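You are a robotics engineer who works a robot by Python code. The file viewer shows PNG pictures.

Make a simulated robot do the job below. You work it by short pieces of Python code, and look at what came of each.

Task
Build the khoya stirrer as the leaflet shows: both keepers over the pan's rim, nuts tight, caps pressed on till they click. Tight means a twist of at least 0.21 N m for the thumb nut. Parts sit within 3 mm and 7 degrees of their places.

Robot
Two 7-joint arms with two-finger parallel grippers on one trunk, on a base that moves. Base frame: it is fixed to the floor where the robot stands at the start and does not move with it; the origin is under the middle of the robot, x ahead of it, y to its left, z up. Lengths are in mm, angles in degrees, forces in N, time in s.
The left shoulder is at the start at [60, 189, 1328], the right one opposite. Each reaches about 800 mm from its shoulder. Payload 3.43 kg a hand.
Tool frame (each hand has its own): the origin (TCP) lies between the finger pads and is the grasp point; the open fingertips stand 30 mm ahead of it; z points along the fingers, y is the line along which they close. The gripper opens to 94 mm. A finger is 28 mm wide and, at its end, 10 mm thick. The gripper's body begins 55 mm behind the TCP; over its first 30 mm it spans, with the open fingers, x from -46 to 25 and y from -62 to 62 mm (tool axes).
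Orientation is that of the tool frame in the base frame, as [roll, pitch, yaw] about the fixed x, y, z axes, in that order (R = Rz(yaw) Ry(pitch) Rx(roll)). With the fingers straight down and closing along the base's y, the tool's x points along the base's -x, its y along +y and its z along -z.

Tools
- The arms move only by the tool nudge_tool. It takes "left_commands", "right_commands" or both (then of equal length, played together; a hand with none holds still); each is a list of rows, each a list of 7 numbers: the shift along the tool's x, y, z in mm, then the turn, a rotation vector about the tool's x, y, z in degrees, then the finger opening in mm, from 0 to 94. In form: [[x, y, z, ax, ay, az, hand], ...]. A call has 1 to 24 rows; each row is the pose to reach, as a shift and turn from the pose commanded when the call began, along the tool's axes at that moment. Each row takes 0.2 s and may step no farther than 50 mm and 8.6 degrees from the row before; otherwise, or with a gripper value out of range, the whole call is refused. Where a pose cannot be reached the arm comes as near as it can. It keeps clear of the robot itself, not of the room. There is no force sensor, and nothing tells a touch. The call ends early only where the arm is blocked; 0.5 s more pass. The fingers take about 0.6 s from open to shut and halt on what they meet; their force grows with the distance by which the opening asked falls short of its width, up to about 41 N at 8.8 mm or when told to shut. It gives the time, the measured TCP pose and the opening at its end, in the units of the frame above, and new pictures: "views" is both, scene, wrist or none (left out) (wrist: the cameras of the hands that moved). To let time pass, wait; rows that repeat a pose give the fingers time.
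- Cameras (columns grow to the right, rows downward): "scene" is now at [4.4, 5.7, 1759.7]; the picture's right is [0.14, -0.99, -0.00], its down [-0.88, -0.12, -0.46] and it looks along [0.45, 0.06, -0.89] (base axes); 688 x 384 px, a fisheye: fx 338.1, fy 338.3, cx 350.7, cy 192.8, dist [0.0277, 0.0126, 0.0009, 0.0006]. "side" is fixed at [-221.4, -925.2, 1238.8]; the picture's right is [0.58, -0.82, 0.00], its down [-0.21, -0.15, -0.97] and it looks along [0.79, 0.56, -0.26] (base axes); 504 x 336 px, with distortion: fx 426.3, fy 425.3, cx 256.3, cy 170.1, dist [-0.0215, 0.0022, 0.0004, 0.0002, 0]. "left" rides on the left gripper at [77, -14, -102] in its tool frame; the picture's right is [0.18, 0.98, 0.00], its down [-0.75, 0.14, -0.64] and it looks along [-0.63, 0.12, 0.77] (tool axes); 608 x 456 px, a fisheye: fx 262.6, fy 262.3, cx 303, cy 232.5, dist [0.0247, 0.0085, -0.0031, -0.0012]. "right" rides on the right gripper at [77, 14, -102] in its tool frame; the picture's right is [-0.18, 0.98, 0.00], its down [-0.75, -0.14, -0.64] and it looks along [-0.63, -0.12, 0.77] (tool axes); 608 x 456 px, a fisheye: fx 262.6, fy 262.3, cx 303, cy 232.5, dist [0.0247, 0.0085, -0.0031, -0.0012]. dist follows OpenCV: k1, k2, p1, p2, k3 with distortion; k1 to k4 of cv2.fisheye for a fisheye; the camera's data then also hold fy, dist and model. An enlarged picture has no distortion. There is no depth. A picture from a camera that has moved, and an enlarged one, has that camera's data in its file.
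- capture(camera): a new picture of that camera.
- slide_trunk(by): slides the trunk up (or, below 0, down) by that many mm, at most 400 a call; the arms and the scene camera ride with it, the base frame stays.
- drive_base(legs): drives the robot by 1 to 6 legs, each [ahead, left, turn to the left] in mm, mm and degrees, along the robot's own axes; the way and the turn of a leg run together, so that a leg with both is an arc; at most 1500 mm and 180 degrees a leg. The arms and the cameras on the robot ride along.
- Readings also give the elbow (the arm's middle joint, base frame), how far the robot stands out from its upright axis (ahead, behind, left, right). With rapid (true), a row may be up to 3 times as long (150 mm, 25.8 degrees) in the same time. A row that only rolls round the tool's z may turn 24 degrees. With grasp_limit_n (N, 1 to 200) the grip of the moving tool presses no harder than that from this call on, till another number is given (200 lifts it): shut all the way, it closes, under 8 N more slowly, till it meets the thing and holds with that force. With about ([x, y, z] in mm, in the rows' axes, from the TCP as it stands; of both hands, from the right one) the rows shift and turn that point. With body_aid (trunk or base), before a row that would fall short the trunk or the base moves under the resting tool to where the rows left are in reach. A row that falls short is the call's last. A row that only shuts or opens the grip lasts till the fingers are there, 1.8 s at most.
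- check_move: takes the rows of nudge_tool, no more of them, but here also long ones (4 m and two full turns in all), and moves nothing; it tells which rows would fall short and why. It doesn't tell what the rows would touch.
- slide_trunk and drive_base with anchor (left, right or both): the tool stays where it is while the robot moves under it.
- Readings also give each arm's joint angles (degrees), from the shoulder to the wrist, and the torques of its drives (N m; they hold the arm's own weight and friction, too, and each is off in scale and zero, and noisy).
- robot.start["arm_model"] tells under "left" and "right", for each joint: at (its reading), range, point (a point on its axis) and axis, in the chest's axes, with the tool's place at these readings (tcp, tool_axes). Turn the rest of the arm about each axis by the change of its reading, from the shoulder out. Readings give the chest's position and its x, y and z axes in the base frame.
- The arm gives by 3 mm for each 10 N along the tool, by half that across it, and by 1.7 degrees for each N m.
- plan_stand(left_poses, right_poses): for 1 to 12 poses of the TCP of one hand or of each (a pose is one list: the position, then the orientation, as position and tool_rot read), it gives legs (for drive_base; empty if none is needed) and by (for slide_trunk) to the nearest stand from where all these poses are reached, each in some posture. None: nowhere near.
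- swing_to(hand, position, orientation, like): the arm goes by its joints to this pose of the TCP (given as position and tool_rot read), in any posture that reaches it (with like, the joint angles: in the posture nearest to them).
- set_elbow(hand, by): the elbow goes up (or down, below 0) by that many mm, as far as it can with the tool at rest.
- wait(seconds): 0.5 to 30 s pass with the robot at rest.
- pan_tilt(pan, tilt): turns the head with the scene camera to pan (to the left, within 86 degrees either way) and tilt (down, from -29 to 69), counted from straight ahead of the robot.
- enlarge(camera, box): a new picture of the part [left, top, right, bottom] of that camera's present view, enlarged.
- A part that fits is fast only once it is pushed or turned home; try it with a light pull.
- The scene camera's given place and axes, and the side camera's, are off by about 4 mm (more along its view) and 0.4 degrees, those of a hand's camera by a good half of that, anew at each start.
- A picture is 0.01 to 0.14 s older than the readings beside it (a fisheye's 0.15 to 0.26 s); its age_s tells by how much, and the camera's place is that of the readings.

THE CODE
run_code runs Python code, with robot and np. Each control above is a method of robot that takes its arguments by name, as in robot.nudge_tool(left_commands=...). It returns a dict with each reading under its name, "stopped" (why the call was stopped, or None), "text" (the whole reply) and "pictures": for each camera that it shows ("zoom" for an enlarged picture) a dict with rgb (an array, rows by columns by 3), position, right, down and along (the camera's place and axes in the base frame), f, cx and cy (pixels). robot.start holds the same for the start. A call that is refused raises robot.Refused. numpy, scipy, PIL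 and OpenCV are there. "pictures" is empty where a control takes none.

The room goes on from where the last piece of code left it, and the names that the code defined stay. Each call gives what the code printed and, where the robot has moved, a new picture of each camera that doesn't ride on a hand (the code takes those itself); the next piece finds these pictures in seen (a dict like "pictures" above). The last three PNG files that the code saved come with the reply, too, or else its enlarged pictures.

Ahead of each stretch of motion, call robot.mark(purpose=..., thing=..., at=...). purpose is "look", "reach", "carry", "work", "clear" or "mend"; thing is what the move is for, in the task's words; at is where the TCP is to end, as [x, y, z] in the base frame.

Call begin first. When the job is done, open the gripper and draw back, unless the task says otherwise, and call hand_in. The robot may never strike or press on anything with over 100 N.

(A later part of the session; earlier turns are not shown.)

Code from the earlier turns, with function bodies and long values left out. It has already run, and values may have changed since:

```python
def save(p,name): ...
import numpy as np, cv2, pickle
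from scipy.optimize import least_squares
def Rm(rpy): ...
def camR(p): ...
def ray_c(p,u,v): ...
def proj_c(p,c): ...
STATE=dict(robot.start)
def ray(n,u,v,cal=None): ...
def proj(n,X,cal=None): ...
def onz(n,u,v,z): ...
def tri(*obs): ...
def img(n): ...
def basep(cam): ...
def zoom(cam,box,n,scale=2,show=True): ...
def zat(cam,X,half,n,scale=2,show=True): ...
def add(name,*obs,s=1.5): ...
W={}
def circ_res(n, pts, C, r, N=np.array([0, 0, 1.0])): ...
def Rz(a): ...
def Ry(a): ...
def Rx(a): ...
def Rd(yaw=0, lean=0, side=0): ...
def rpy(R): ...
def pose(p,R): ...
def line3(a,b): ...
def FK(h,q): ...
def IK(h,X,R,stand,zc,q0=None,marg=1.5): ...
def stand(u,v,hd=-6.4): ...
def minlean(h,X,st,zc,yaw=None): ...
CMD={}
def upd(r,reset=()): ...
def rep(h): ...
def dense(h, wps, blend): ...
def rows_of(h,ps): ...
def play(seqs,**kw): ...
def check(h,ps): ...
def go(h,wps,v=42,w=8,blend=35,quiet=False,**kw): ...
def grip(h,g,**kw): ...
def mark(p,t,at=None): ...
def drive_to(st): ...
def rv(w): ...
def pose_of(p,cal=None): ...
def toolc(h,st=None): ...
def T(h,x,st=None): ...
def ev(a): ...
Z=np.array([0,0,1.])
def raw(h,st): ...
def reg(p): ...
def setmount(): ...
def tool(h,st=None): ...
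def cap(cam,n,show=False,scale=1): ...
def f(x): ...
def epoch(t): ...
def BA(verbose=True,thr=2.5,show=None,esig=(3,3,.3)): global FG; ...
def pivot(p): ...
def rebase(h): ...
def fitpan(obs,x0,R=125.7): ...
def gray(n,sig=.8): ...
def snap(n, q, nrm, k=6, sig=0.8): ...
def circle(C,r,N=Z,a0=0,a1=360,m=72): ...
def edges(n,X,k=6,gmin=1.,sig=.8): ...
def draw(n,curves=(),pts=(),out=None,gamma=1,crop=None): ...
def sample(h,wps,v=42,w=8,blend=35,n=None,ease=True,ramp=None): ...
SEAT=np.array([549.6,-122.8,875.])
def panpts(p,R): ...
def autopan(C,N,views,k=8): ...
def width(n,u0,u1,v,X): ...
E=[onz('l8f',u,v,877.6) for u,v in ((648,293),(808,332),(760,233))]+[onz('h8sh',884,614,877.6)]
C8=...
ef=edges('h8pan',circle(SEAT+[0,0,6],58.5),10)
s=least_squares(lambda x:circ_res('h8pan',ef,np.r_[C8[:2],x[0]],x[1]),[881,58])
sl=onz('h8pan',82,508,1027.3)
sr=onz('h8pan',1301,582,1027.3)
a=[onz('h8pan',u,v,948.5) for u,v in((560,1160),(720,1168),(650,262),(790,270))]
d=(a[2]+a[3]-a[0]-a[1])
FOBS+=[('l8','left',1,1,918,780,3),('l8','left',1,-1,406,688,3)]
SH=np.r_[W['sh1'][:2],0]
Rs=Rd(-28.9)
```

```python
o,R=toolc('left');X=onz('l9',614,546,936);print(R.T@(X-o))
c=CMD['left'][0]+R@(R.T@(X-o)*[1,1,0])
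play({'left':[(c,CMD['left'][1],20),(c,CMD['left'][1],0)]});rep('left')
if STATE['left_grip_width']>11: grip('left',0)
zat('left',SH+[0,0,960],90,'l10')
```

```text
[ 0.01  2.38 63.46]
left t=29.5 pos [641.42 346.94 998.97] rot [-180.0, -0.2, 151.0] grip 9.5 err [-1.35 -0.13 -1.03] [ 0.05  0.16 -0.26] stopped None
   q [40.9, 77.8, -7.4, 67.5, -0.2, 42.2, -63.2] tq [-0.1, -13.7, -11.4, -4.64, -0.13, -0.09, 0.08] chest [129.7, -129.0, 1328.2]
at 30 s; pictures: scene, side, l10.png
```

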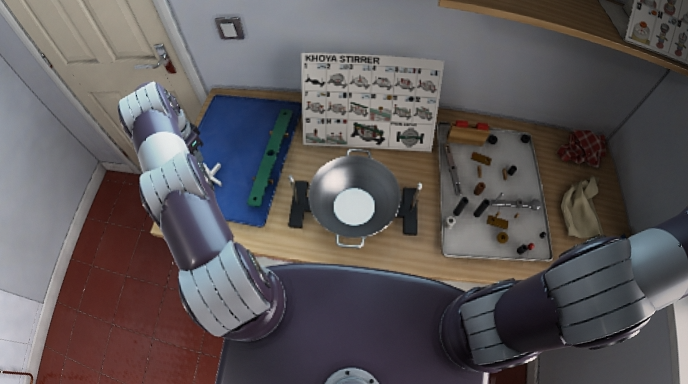

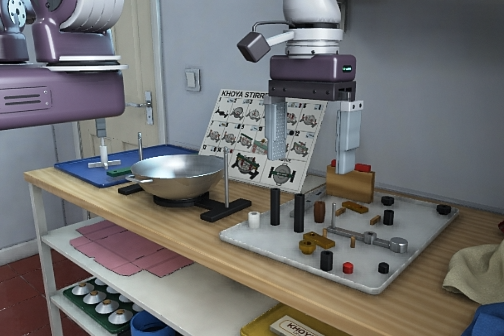

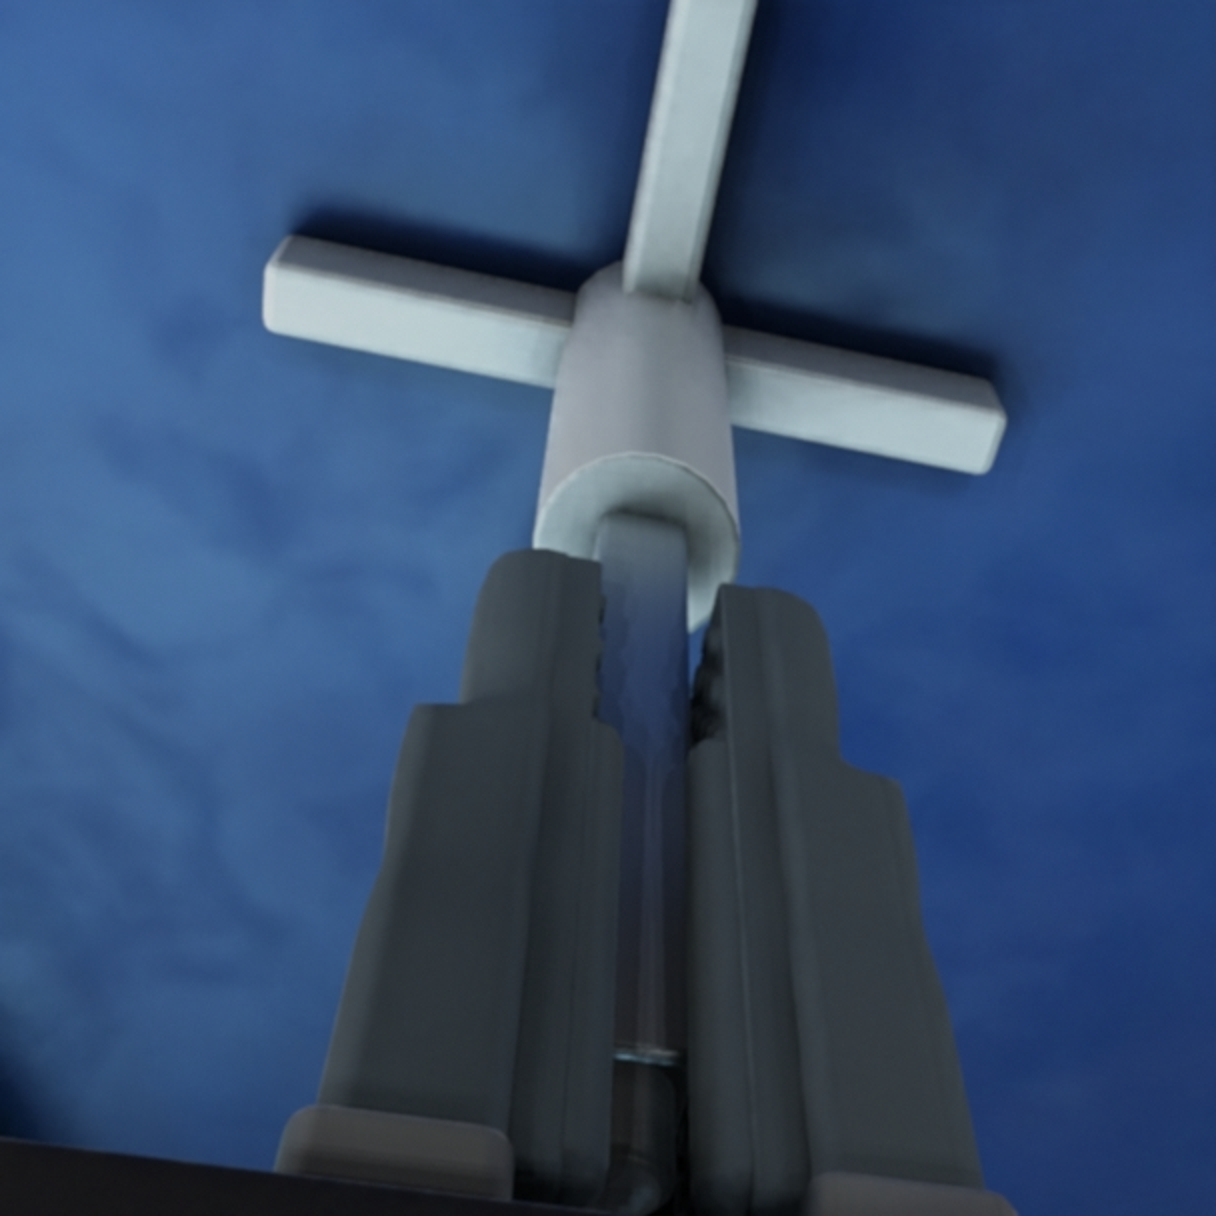

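```python
o,R=toolc('left');SHT=R.T@(onz('l10',637,549,936)-o);print(SHT,o)
MID=(W['studL']+W['studR'])/2;d=W['studL']-W['studR'];YAW=np.degrees(np.arctan2(-d[0],d[1]));print(MID,YAW)
M0=np.r_[MID[:2],0]
rebase('left');mark('carry','shaft',M0+[0,0,1014])
wps=[(o+[-10,-15,185],),(M0+[0,0,1184],Rd(YAW)),(M0+[0,0,1026],)]
ps=sample('left',wps,blend=75);print(len(ps),check('left',ps)['text'])
play({'left':ps});rep('left')
zat('left',M0+[0,0,900],85,'l11');zoom('side',[135,115,235,200],'s11');zat('scene',M0+[0,0,930],50,'h11')
```

```text
[-0.33 -0.07 62.97] [641.42 346.94 998.97]
[ 549.7  -122.67 1026.97] -2.60766781732963
20 every row is in reach
left t=34.0 pos [ 553.51 -124.38 1026.48] rot [-179.9, 0.1, 177.8] grip 9.5 err [ 3.81 -1.71  0.48] [-0.12 -0.08  0.28] stopped None
   q [-20.2, 49.1, 10.6, 103.9, 0.3, 16.1, 24.2] tq [0.01, -11.3, -9.24, -2.69, -0.03, -0.05, 0.05] chest [130.1, -132.4, 1327.5]
at 34 s; pictures: scene, side, l11.png, s11.png, h11.png
```

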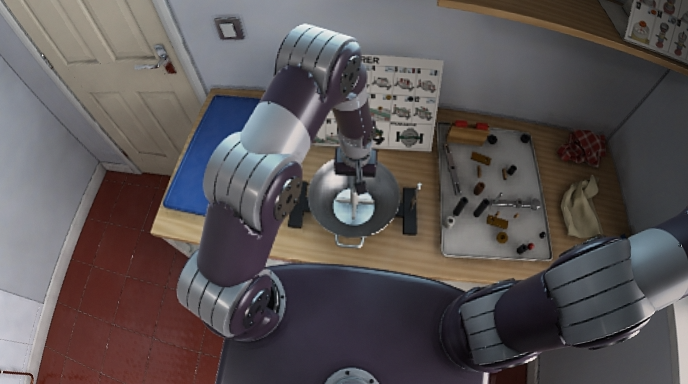

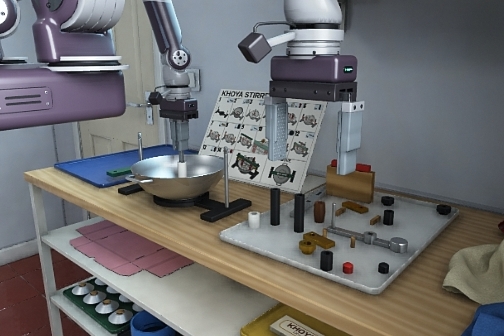

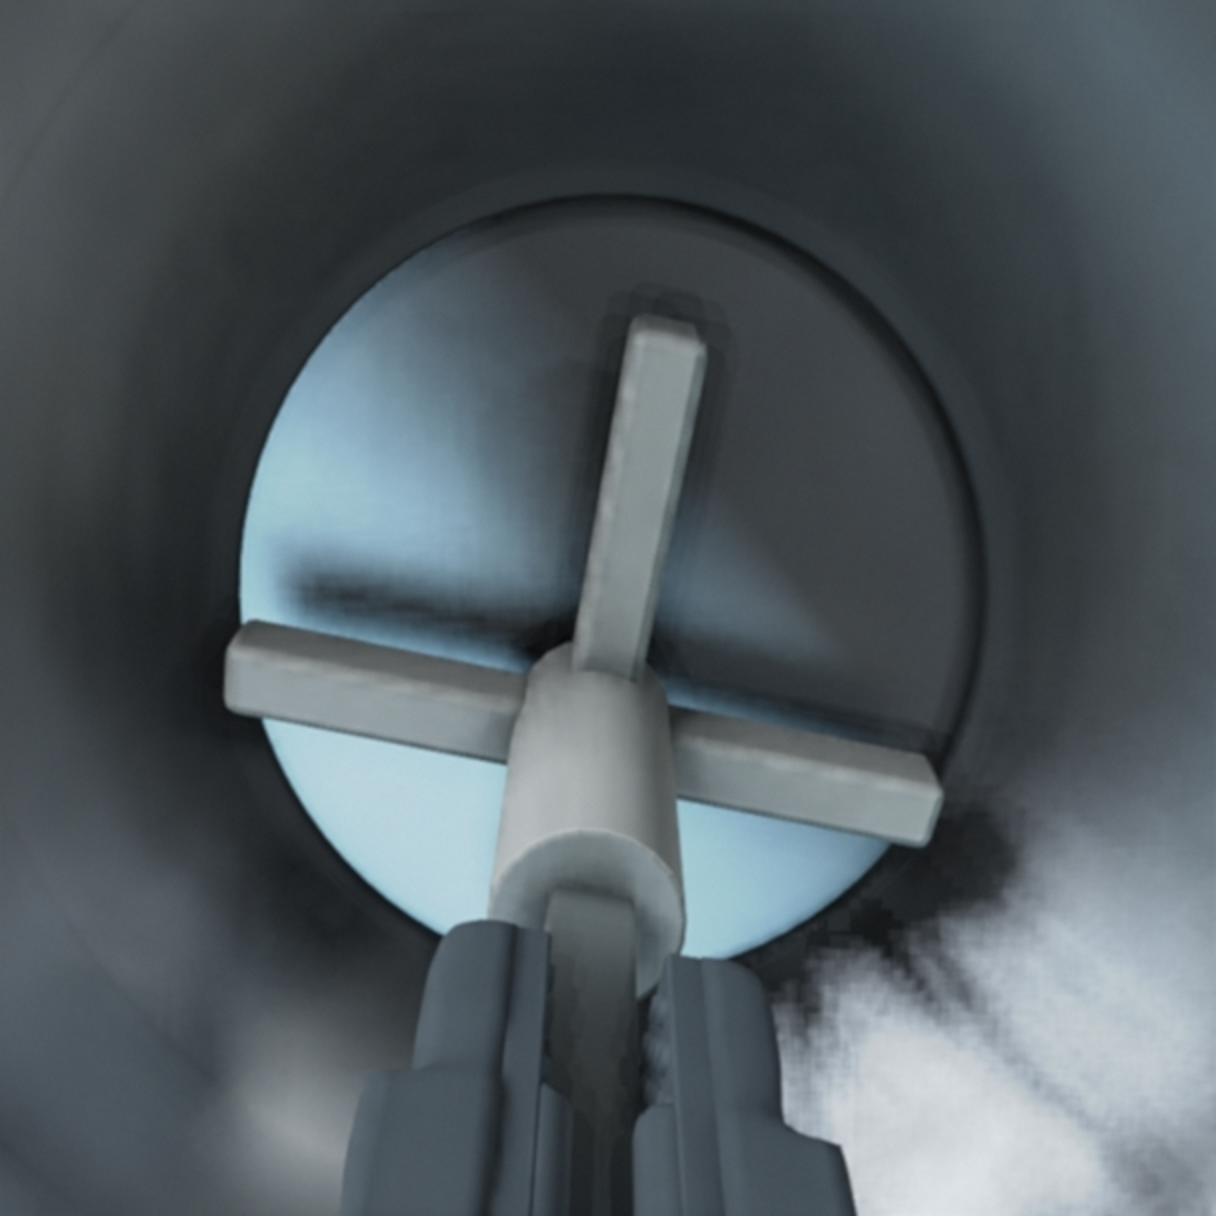

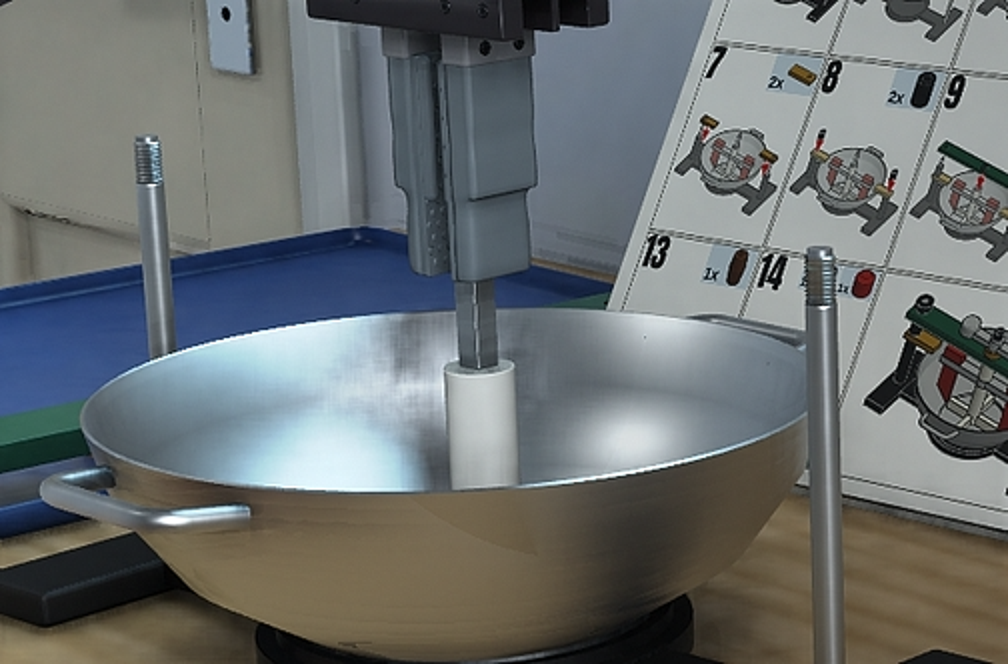

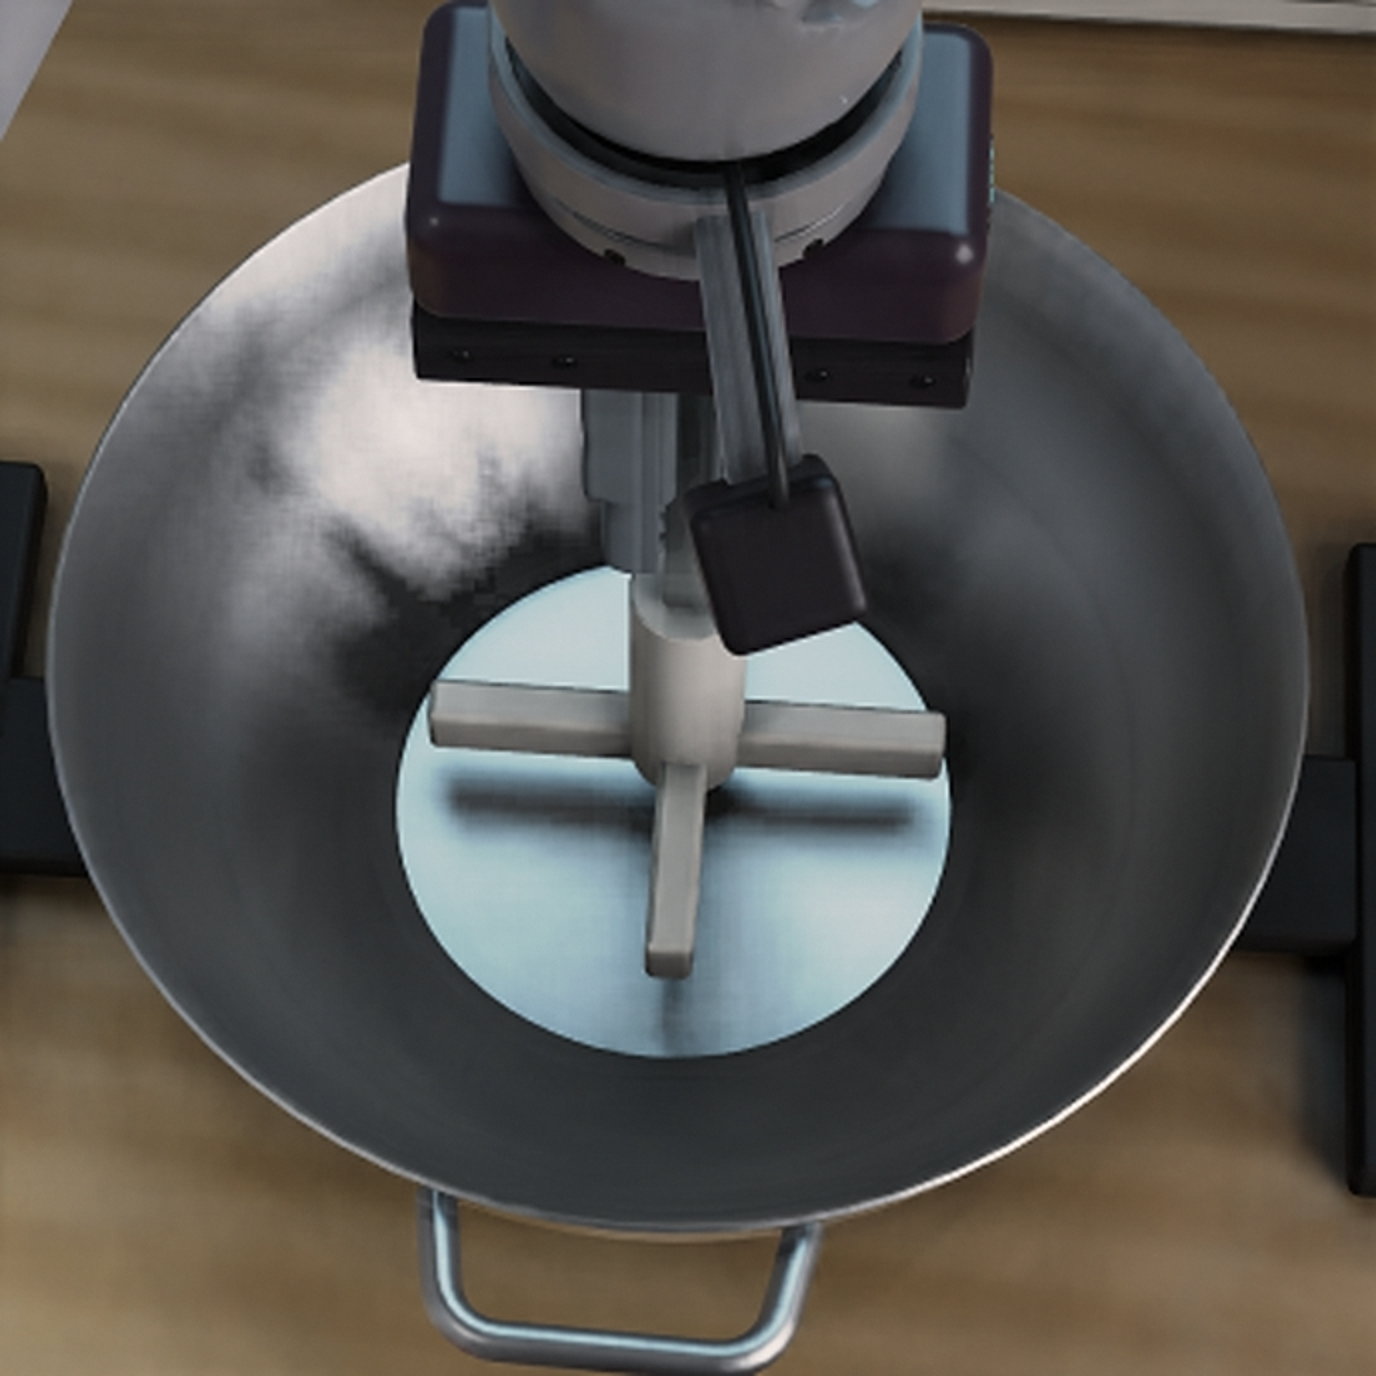

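```python
x=np.array([549.7,-122,878,59.])
for k in (14,6):
    e1=np.r_[edges('l11',circle(x[:3],x[3],Z,110,290),k,2),edges('l11',circle(x[:3],x[3],Z,-55,-25,10),k,2),edges('l11',circle(x[:3],x[3],Z,25,55,10),k,2)];e2=edges('h11',circle(x[:3],x[3],Z,100,270),k,2)
    s=least_squares(lambda x:np.r_[circ_res('l11',e1,x[:3],x[3]),circ_res('h11',e2,x[:3],x[3]),circ_res('h8pan',ef,x[:3],x[3])],x,loss='cauchy');x=s.x;print(x,np.median(np.abs(s.fun)))
print('hub',tri(('l11',587,926),('s11',479,368)),T('left',SHT))
zat('left',W['studL']-[0,0,5],16,'l11L',1);zat('left',W['studR']-[0,0,5],16,'l11R',1);cap('left','l11f',True,2)
print(proj('l11L',W['studL']),proj('l11R',W['studR']))
```

```text
[ 547.6  -122.31  880.79   58.65] 0.7812686926774055
[ 547.45 -122.36  881.08   58.58] 0.760289930065185
hub (array([ 554.61, -124.52,  963.96]), array([0.19, 0.19])) [ 553.94 -124.59  963.52]
[335.39 345.88] [258.95 345.74]
at 34 s; pictures: l11L.png, l11R.png, l11f.png
```

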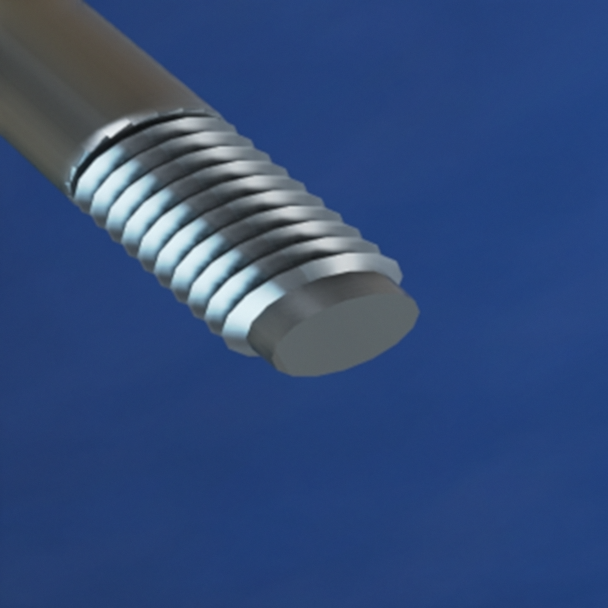

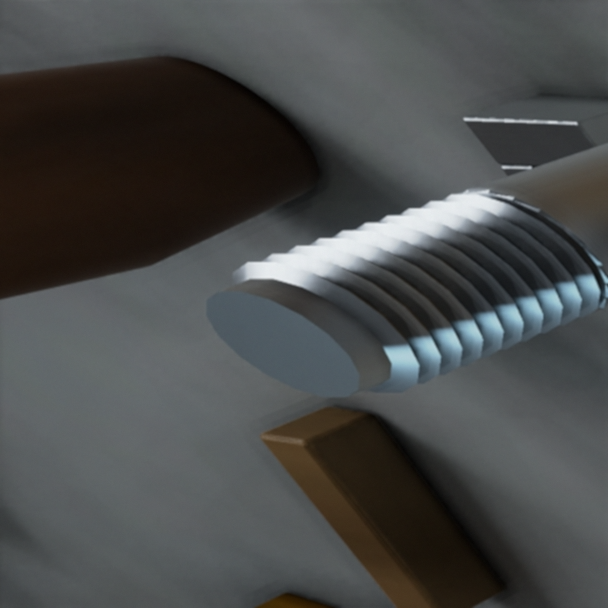

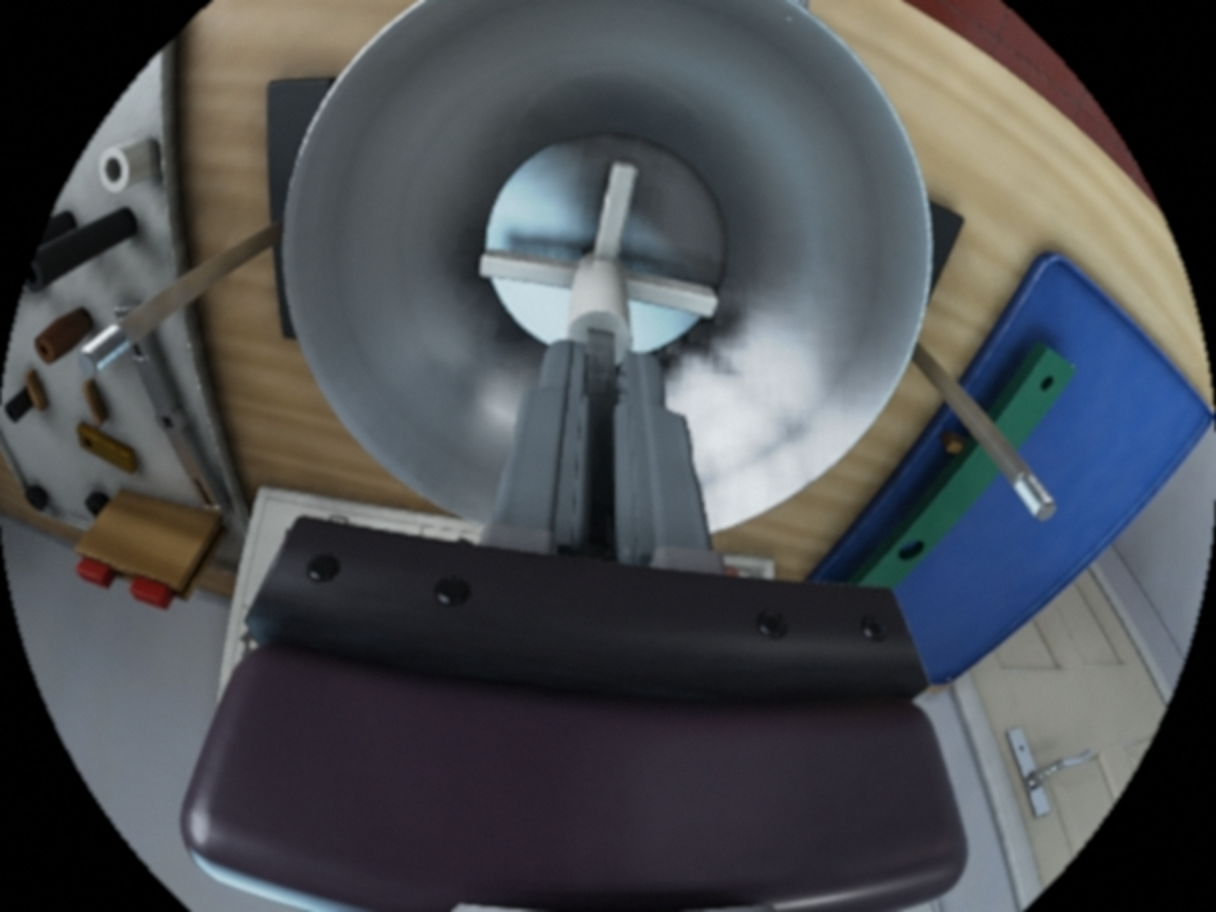

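```python
add('studL',('l11L',346,334,2),('s11',146,138));add('studR',('l11R',282,344,2),('s11',819,249));add('hub11',('l11',587,926,2),('s11',479,368))
add('white',('l11f',113,170));add('br_c',('l11f',910,550));add('br_n',('l11f',1047,383));add('arm',('l11f',169,422));add('grip',('l11f',46,350));add('k2',('l11f',89,440))
FOBS+=[('l11','left',1,1,670,956,3),('l11','left',1,-1,550,934,3),('s11','left',1,-1,453,279,3),('h11','left',1,1,656,573,2)]
BA(show=['studL','studR','hub11','white','arm'])
MID=(W['studL']+W['studR'])/2;print(MID,np.linalg.norm(W['studL']-W['studR']))
E=[onz('l11',u,v,905.3) for u,v in ((226,685),(935,818),(668,338))];d=E[1]-E[0];print(E,(E[0]+E[1])/2,np.degrees(np.arctan2(-d[0],d[1])))
```

```text
scene [-1.37  1.61 -4.06  0.48  0.   -0.14] +- [0.93 1.21 1.07 0.08 0.06 0.05]
side [-0.24  0.78  4.43 -0.11 -0.4   0.25] +- [0.63 0.85 1.19 0.05 0.04 0.06]
left [ 1.75 -1.61 -3.33  0.07  0.06 -0.12] +- [0.18 0.46 0.57 0.07 0.05 0.04]
right [-0.02  0.3   1.68  0.04  0.19 -0.03] +- [0.36 0.54 0.77 0.1  0.09 0.09]
FG [13.78  1.13 29.9 ] chi2 211.6 dof 230 epochs [ 0.5  -0.87  0.02] [0.46 0.51 0.04]
studL [ 556.87   42.17 1026.59] +- [0.3  0.33 0.68]
studR [ 542.3  -287.15 1026.79] +- [0.33 0.29 0.7 ]
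white [ 500.67 -399.47  895.47] +- [0.51 0.47 0.95]
arm [ 691.06 -432.95  876.42] +- [0.98 0.73 1.19]
hub11 [ 554.8  -124.57  963.75] +- [0.49 0.38 0.89]
  noise ('left', 34.0) [ 0.14 -0.15  0.38 -0.   -0.01 -0.03]
  noise ('scene', 34.0) [ 0.05 -0.13  0.03 -0.02 -0.01 -0.01]
  out studL l1L [0.73 0.03] 0.24
  out studR l1R [ 1.15 -0.19] 0.19
  out fleft s1lf [-1.27 -0.12] 0.43
  out fleft s1lf [-1.26 -0.19] 0.43
[ 549.59 -122.49 1026.69] 329.6401836756203
[array([ 553.78, -178.72,  905.3 ]), array([557.84, -70.77, 905.3 ]), array([ 501.64, -122.42,  905.3 ])] [ 555.81 -124.74  905.3 ] -2.1509135720268717
at 34 s; pictures: none, as the robot has not moved
```

```python
c,Rc=CMD['left'];Rn=Rz(-.4)@Rc
go('left',[(c+[-5.4,2.1,-6],Rn),(c+[-5.4,2.1,-12.3],Rn)],v=5,blend=2)
zat('left',M0+[0,0,900],85,'l12');zoom('side',[135,115,235,200],'s12')
print(T('left',SHT))
```

```text
left t=36.0 pos [ 547.05 -121.06 1014.42] rot [179.9, 0.0, 177.3] grip 9.5 err [ 2.75 -0.49  0.72] [0.02 0.06 0.22] stopped None
   q [-20.2, 50.3, 11.7, 104.1, 0.3, 13.8, 23.7] tq [0.12, -11.32, -8.87, -2.38, -0.08, -0.04, 0.1] chest [130.1, -132.4, 1327.5]
[ 547.32 -121.13  951.45]
at 36 s; pictures: scene, side, l12.png, s12.png
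```

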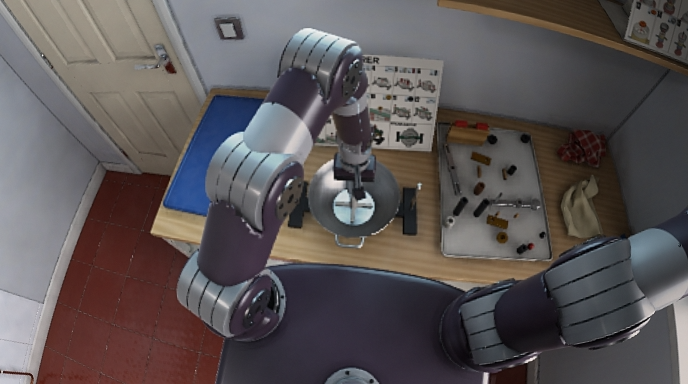

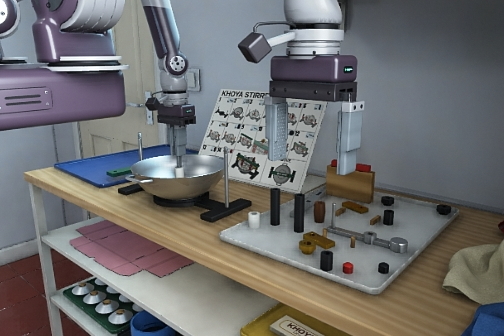

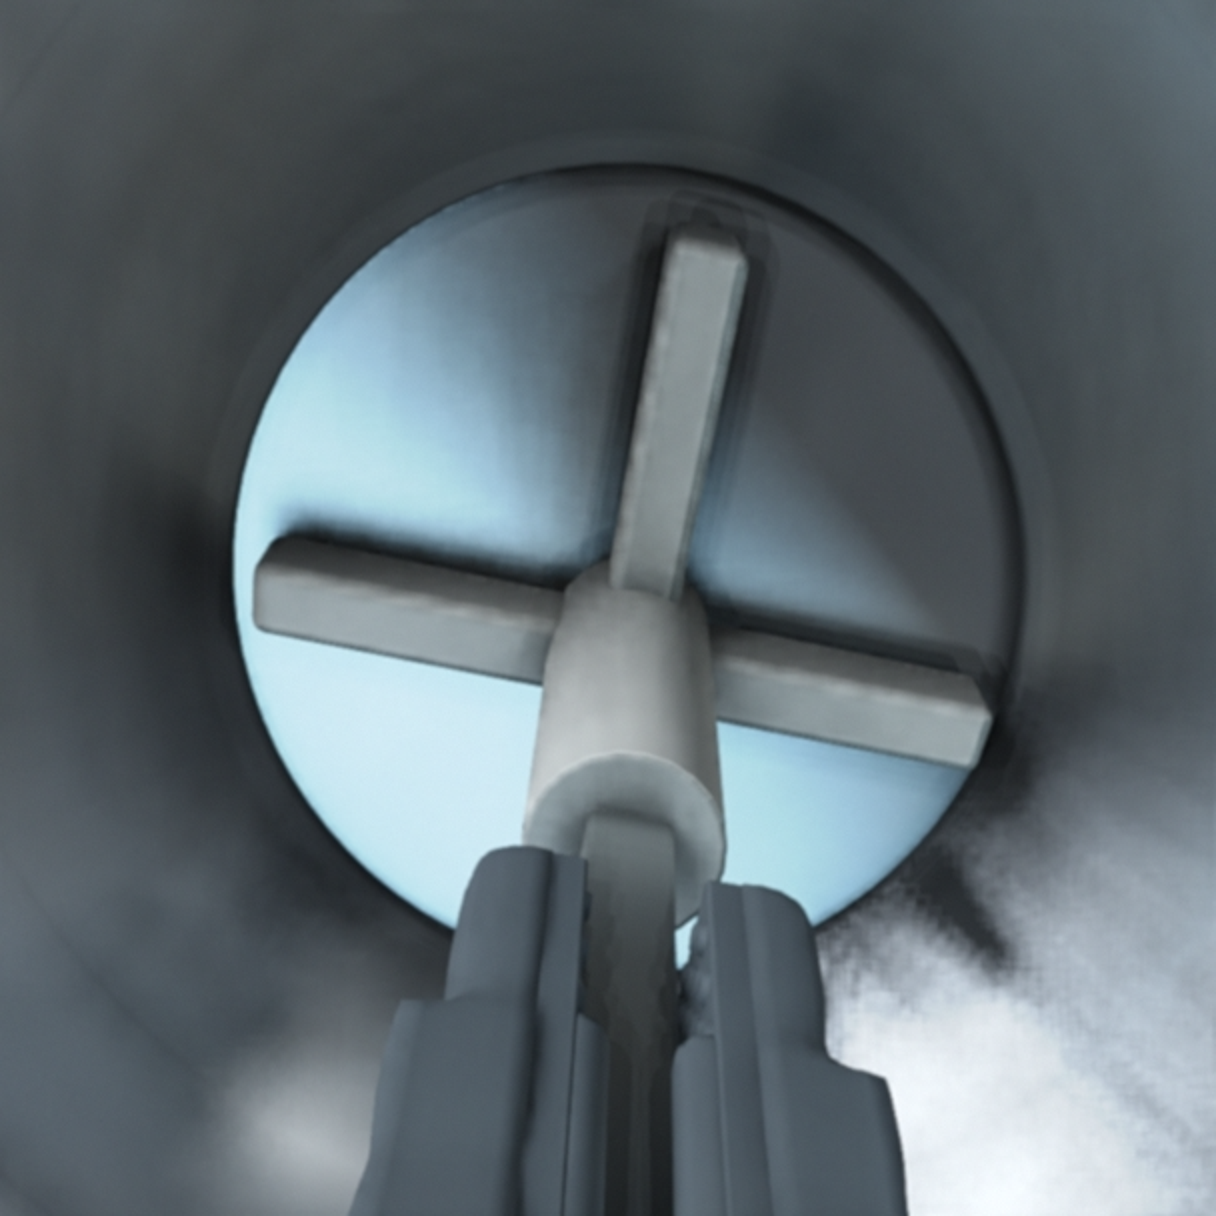

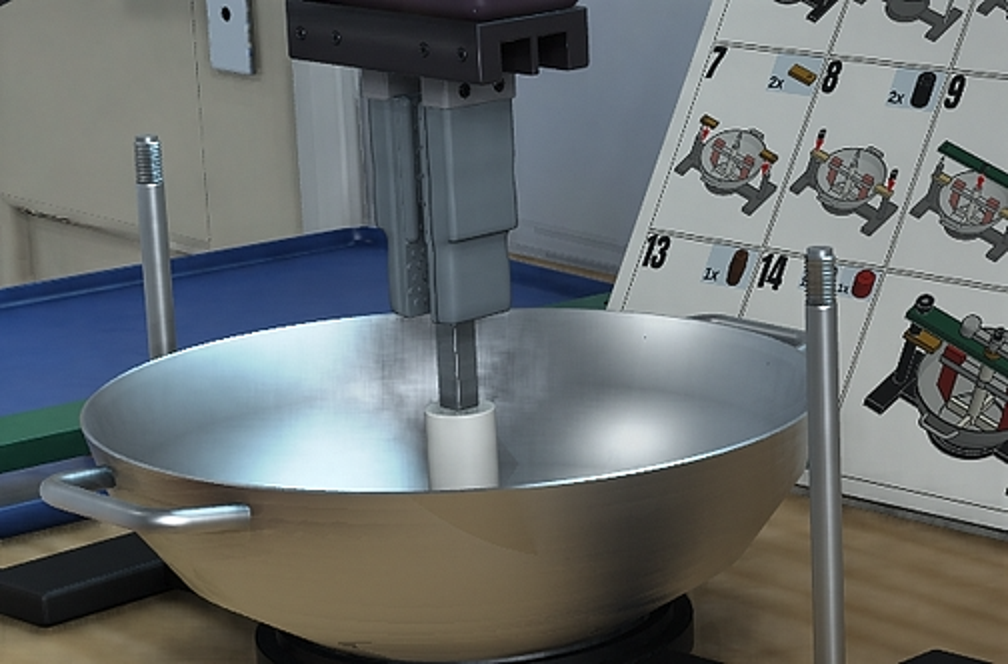

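```python
X,e=tri(('l12',623,849),('s12',460,409));print(X,e)
dx=np.r_[MID[:2]-X[:2],-0.8];print(dx)
o0=toolc('left')[0]
go('left',[(CMD['left'][0]+dx,)]);print(toolc('left')[0]-o0)
```

```text
[ 548.16 -121.14  950.24] [0.06 0.06]
[ 1.43 -1.35 -0.8 ]
left t=36.5 pos [ 548.98 -122.25 1013.16] rot [179.9, 0.0, 177.3] grip 9.5 err [ 3.24 -0.33  0.26] [-0.06  0.09  0.26] stopped None
   q [-20.2, 50.6, 11.5, 103.5, 0.2, 14.3, 23.8] tq [-0.65, -10.84, -9.08, -3.01, -0.18, -0.03, 0.11] chest [130.0, -132.4, 1327.5]
[ 1.93 -1.19 -1.26]
at 37 s; pictures: scene, side
```

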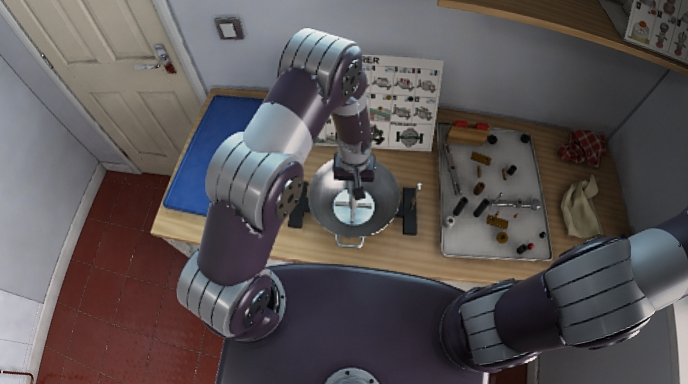

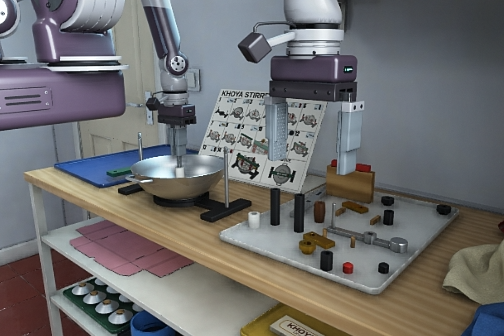

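```python
zat('scene',[700,-440,875],38,'h13');zat('side',[690,-440,890],42,'s13');zat('left',[691,-433,876],34,'l13')
```

```text
at 37 s; pictures: h13.png, s13.png, l13.png
```

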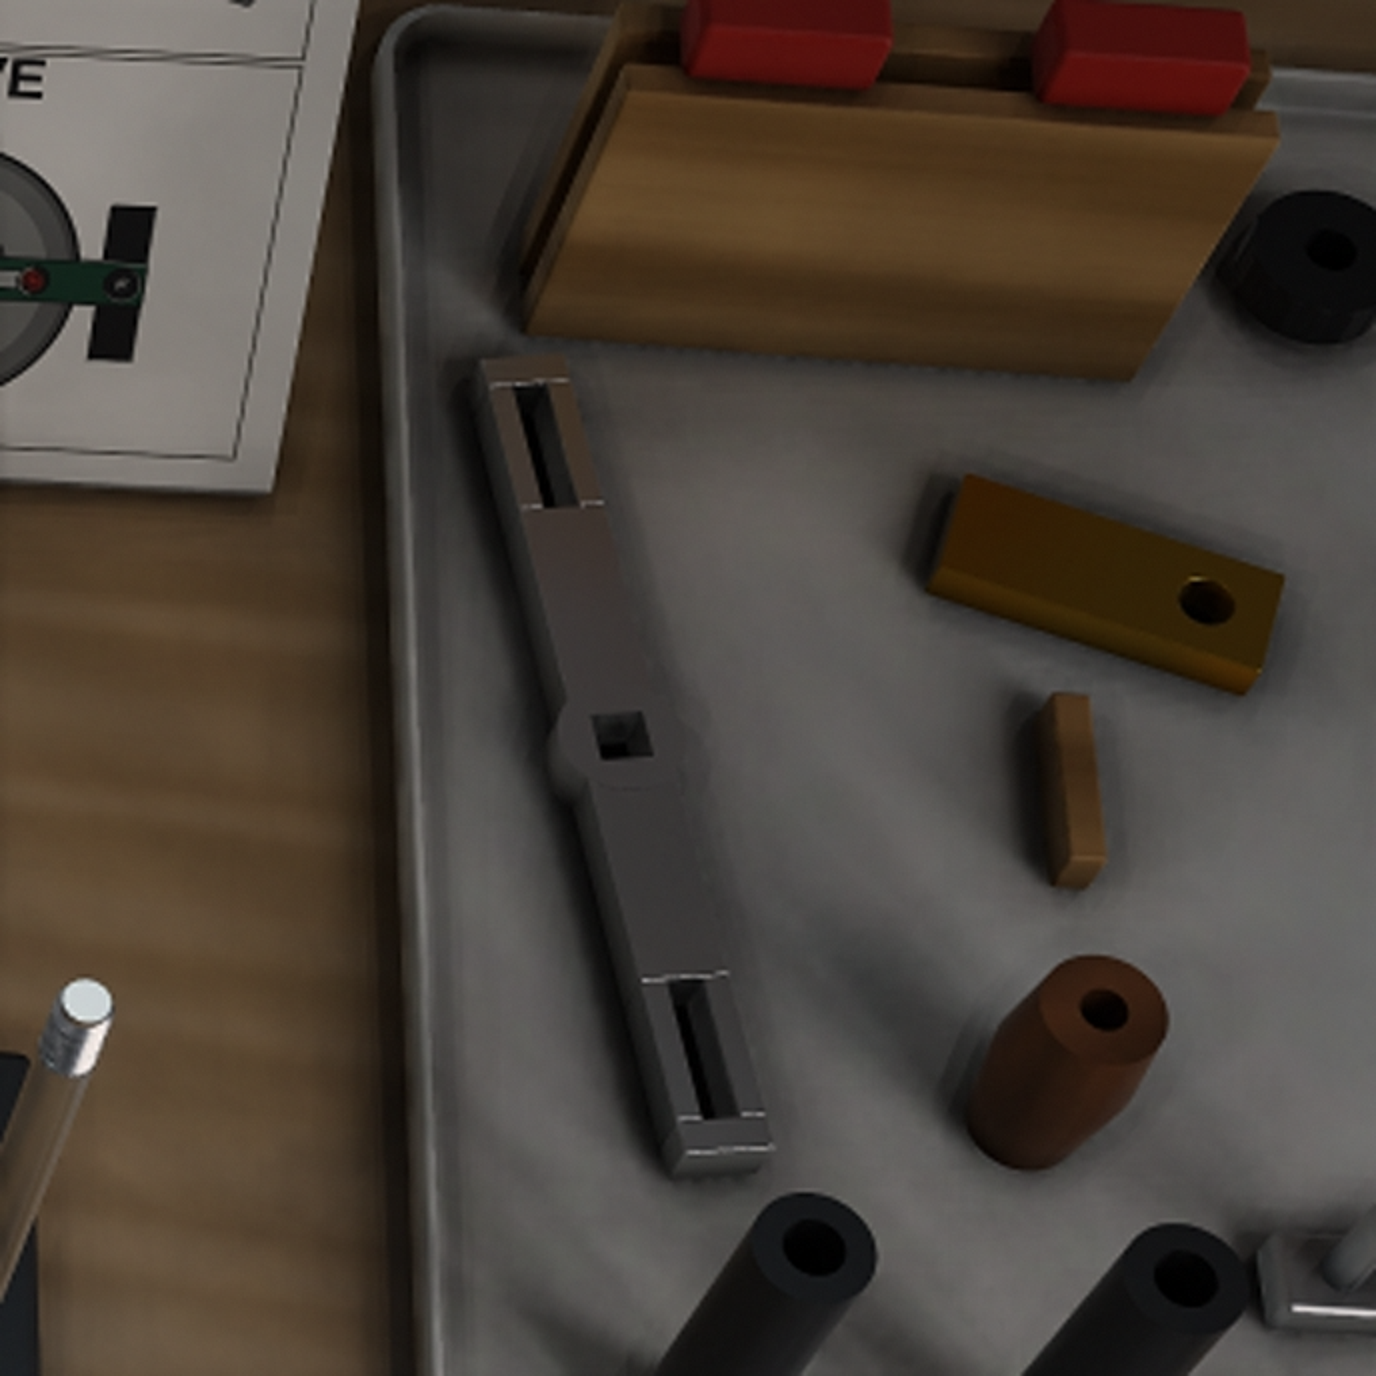

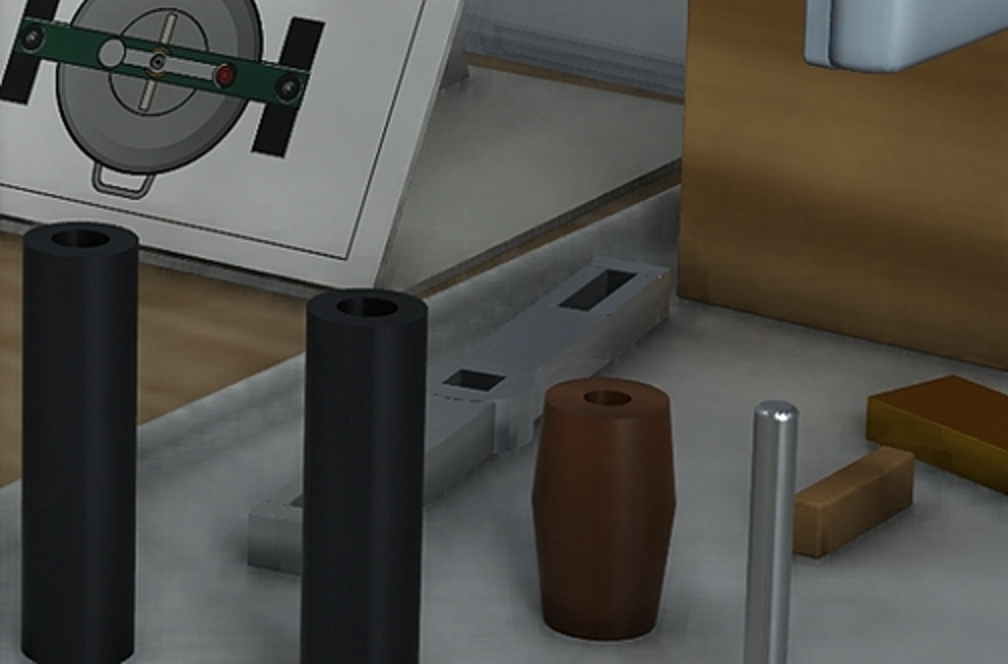

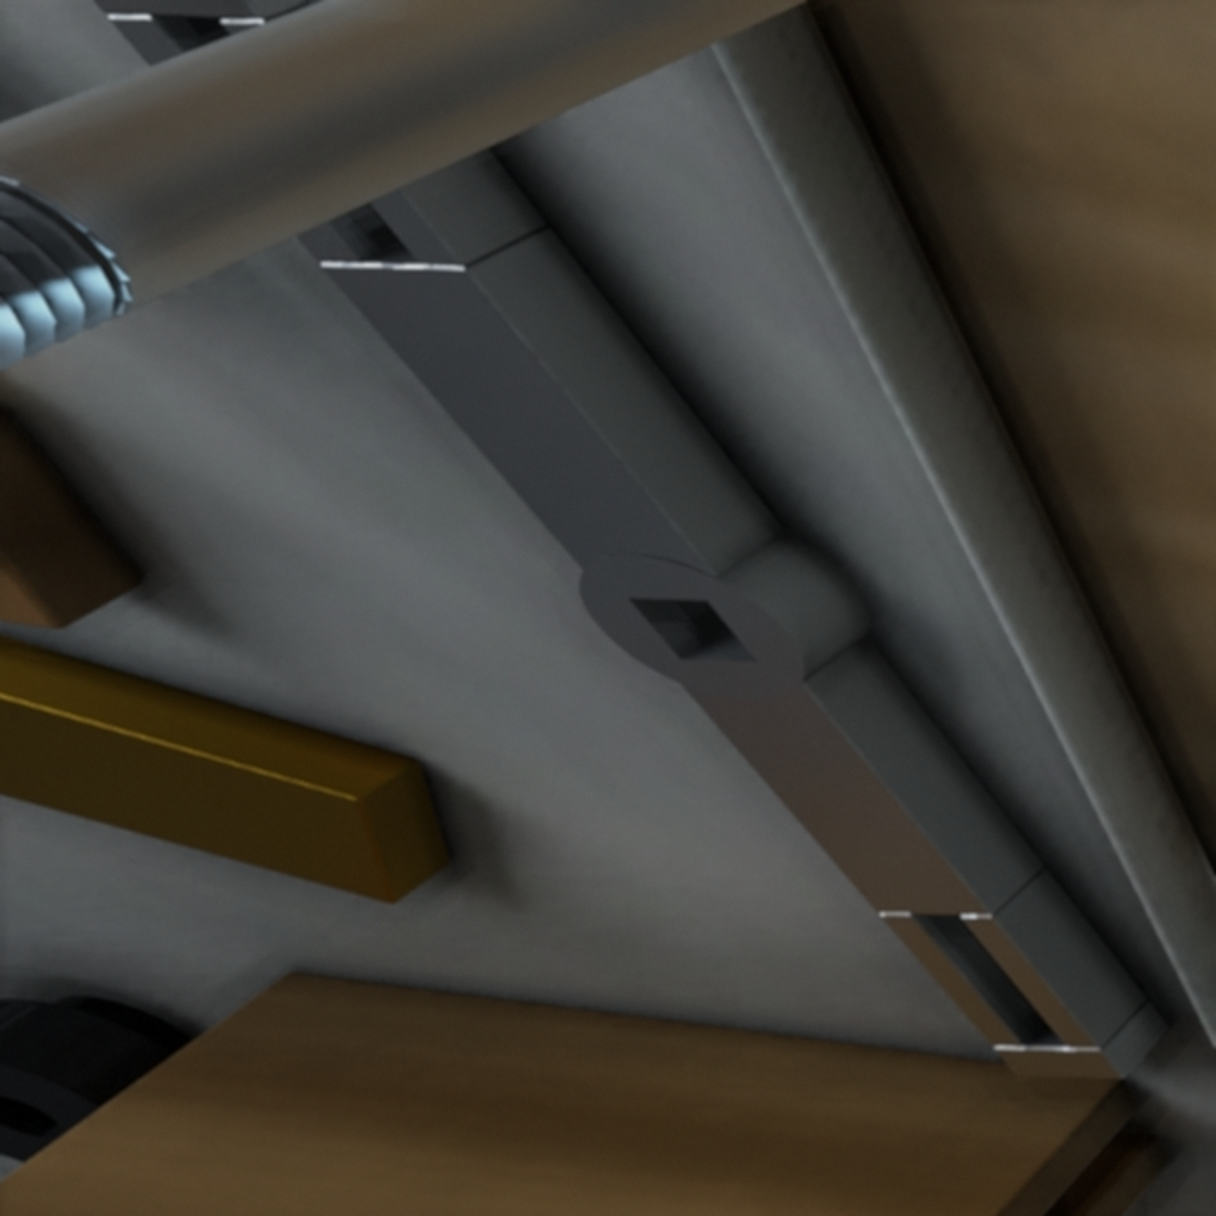

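```python
add('arm',('h13',622,735),('s13',474,379),('l13',692,629));add('studR',('h13',86,1001));add('k2',('h13',1207,602));add('grip',('h13',1104,1010),('s13',607,398))
add('slv1',('h13',814,1247),('s13',80,239));add('slv2',('h13',1186,1279),('s13',367,307));add('crankpin',('s13',776,406))
BA(show=['arm','slv1','slv2','grip','k2'],verbose=False)
za=W['arm'][2]
for nm,n,pp in (('hole','h13',[(591,714),(641,711),(653,756),(600,759)]),('hole','l13',[(630,599),(708,601),(755,661),(680,657)]),('far slot','h13',[(513,385),(547,383),(582,503),(543,506)]),('near slot','h13',[(669,979),(706,976),(743,1115),(702,1118)]),('ends','h13',[(482,360),(563,354),(773,1148),(685,1152)])):
    q=np.array([onz(n,*p,za) for p in pp]);print(nm,q[:,:2].round(1).tolist(),np.linalg.norm(q-np.roll(q,1,0),axis=1),q.mean(0)-W['arm'])
a=onz('h13',546,444,za);b=onz('h13',705,1047,za);d=a-b;ARMAZ=np.degrees(np.arctan2(d[1],d[0]));print(ARMAZ,np.linalg.norm(d))
print('bottom',tri(('l13',546,229),('h13',632,1000)),[onz('l13',546,229,z)-onz('l13',467,268,za) for z in (864,865,866)])
STd=(126.9,-131.5,-6.3)
g=W['arm']-36*ev(ARMAZ)+[0,0,20]
for zc in (1328,1280): print(IK('right',g,Rd(ARMAZ+180),STd,zc),IK('right',g+[0,0,100],Rd(ARMAZ+180),STd,zc))
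```

```text
slv1 [ 539.74 -429.52  947.79] +- [0.44 0.37 0.77]
slv2 [ 535.19 -494.04  947.8 ] +- [0.46 0.4  0.78]
grip [ 609.97 -504.96  910.84] +- [0.52 0.44 0.84]
k2 [ 727.13 -557.8   874.97] +- [0.84 0.67 1.19]
arm [ 690.62 -432.76  877.19] +- [0.55 0.45 0.86]
  noise ('scene', 36.5) [ 0.01 -0.13  0.   -0.01 -0.   -0.  ]
  noise ('left', 36.5) [-0.22  0.04 -0.26  0.02  0.02 -0.01]
  out studL l1L [0.75 0.03] 0.24
  out studR l1R [ 1.29 -0.22] 0.19
  out fleft s1lf [-1.19 -0.15] 0.43
  out fleft s1lf [-1.18 -0.21] 0.43
hole [[695.3, -427.2], [696.3, -437.4], [685.6, -438.5], [684.6, -427.8]] [10.72 10.28 10.75 10.84] [-0.16  0.03  0.  ]
hole [[686.4, -438.5], [685.2, -428.0], [695.7, -427.2], [696.4, -437.3]] [10.1  10.57 10.49 10.15] [ 0.3  -0.01  0.  ]
far slot [[776.7, -420.3], [777.4, -427.5], [747.1, -431.3], [746.1, -423.2]] [30.74  7.24 30.59  8.24] [71.21  7.19  0.  ]
near slot [[633.9, -435.4], [634.7, -442.8], [603.8, -446.0], [602.9, -438.0]] [31.06  7.44 31.12  8.11] [-71.79  -7.79   0.  ]
ends [[783.0, -414.5], [785.0, -431.7], [596.7, -450.9], [595.4, -433.7]] [188.64  17.37 189.31  17.23] [-0.61  0.05  0.  ]
5.9944854036388335 143.86222675449912
bottom (array([ 635.99, -431.93,  864.34]), array([0.15, 0.15])) [array([  1.7 ,  -2.92, -13.19]), array([  1.04,  -1.73, -12.19]), array([  0.37,  -0.54, -11.19])]
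(np.float64(4.321198842556939e-07), array([  6.64,  89.02,  -1.4 ,  57.39,   0.16,  35.04, 160.92])) (np.float64(1.5346689323387857e-08), array([  6.66,  67.46,   8.65,  66.04,   0.15,  37.89, 160.92]))
(np.float64(0.002174482848642843), array([  6.65,  85.45, -11.8 ,  71.79,   0.17,  34.61, 160.91])) (np.float64(3.4542549482038356e-08), array([  6.67,  60.73,   8.1 ,  70.25,   0.14,  40.97, 160.92]))
at 37 s; pictures: none, as the robot has not moved
```

```python
o0=toolc('left')[0];c,Rc=CMD['left'];c2=c+[-0.2,0,-1.5]
mark('carry','shaft',o0+[0,0,-1])
play({'left':[(c2,Rc,0)]});print(toolc('left')[0]-o0)
mark('clear','shaft',o0+[0,0,85])
play({'left':[(c2,Rc,20),(c2,Rc,36)]})
zat('left',M0+[0,0,960],85,'l14');zoom('side',[135,115,235,200],'s14')
print(tri(('l14',600,600),('s14',460,409)))
```

```text
[ 0.37 -0.17  0.15]
(array([ 547.  , -123.78,  951.42]), array([1.05, 1.05]))
at 38 s; pictures: scene, side, l14.png, s14.png
```

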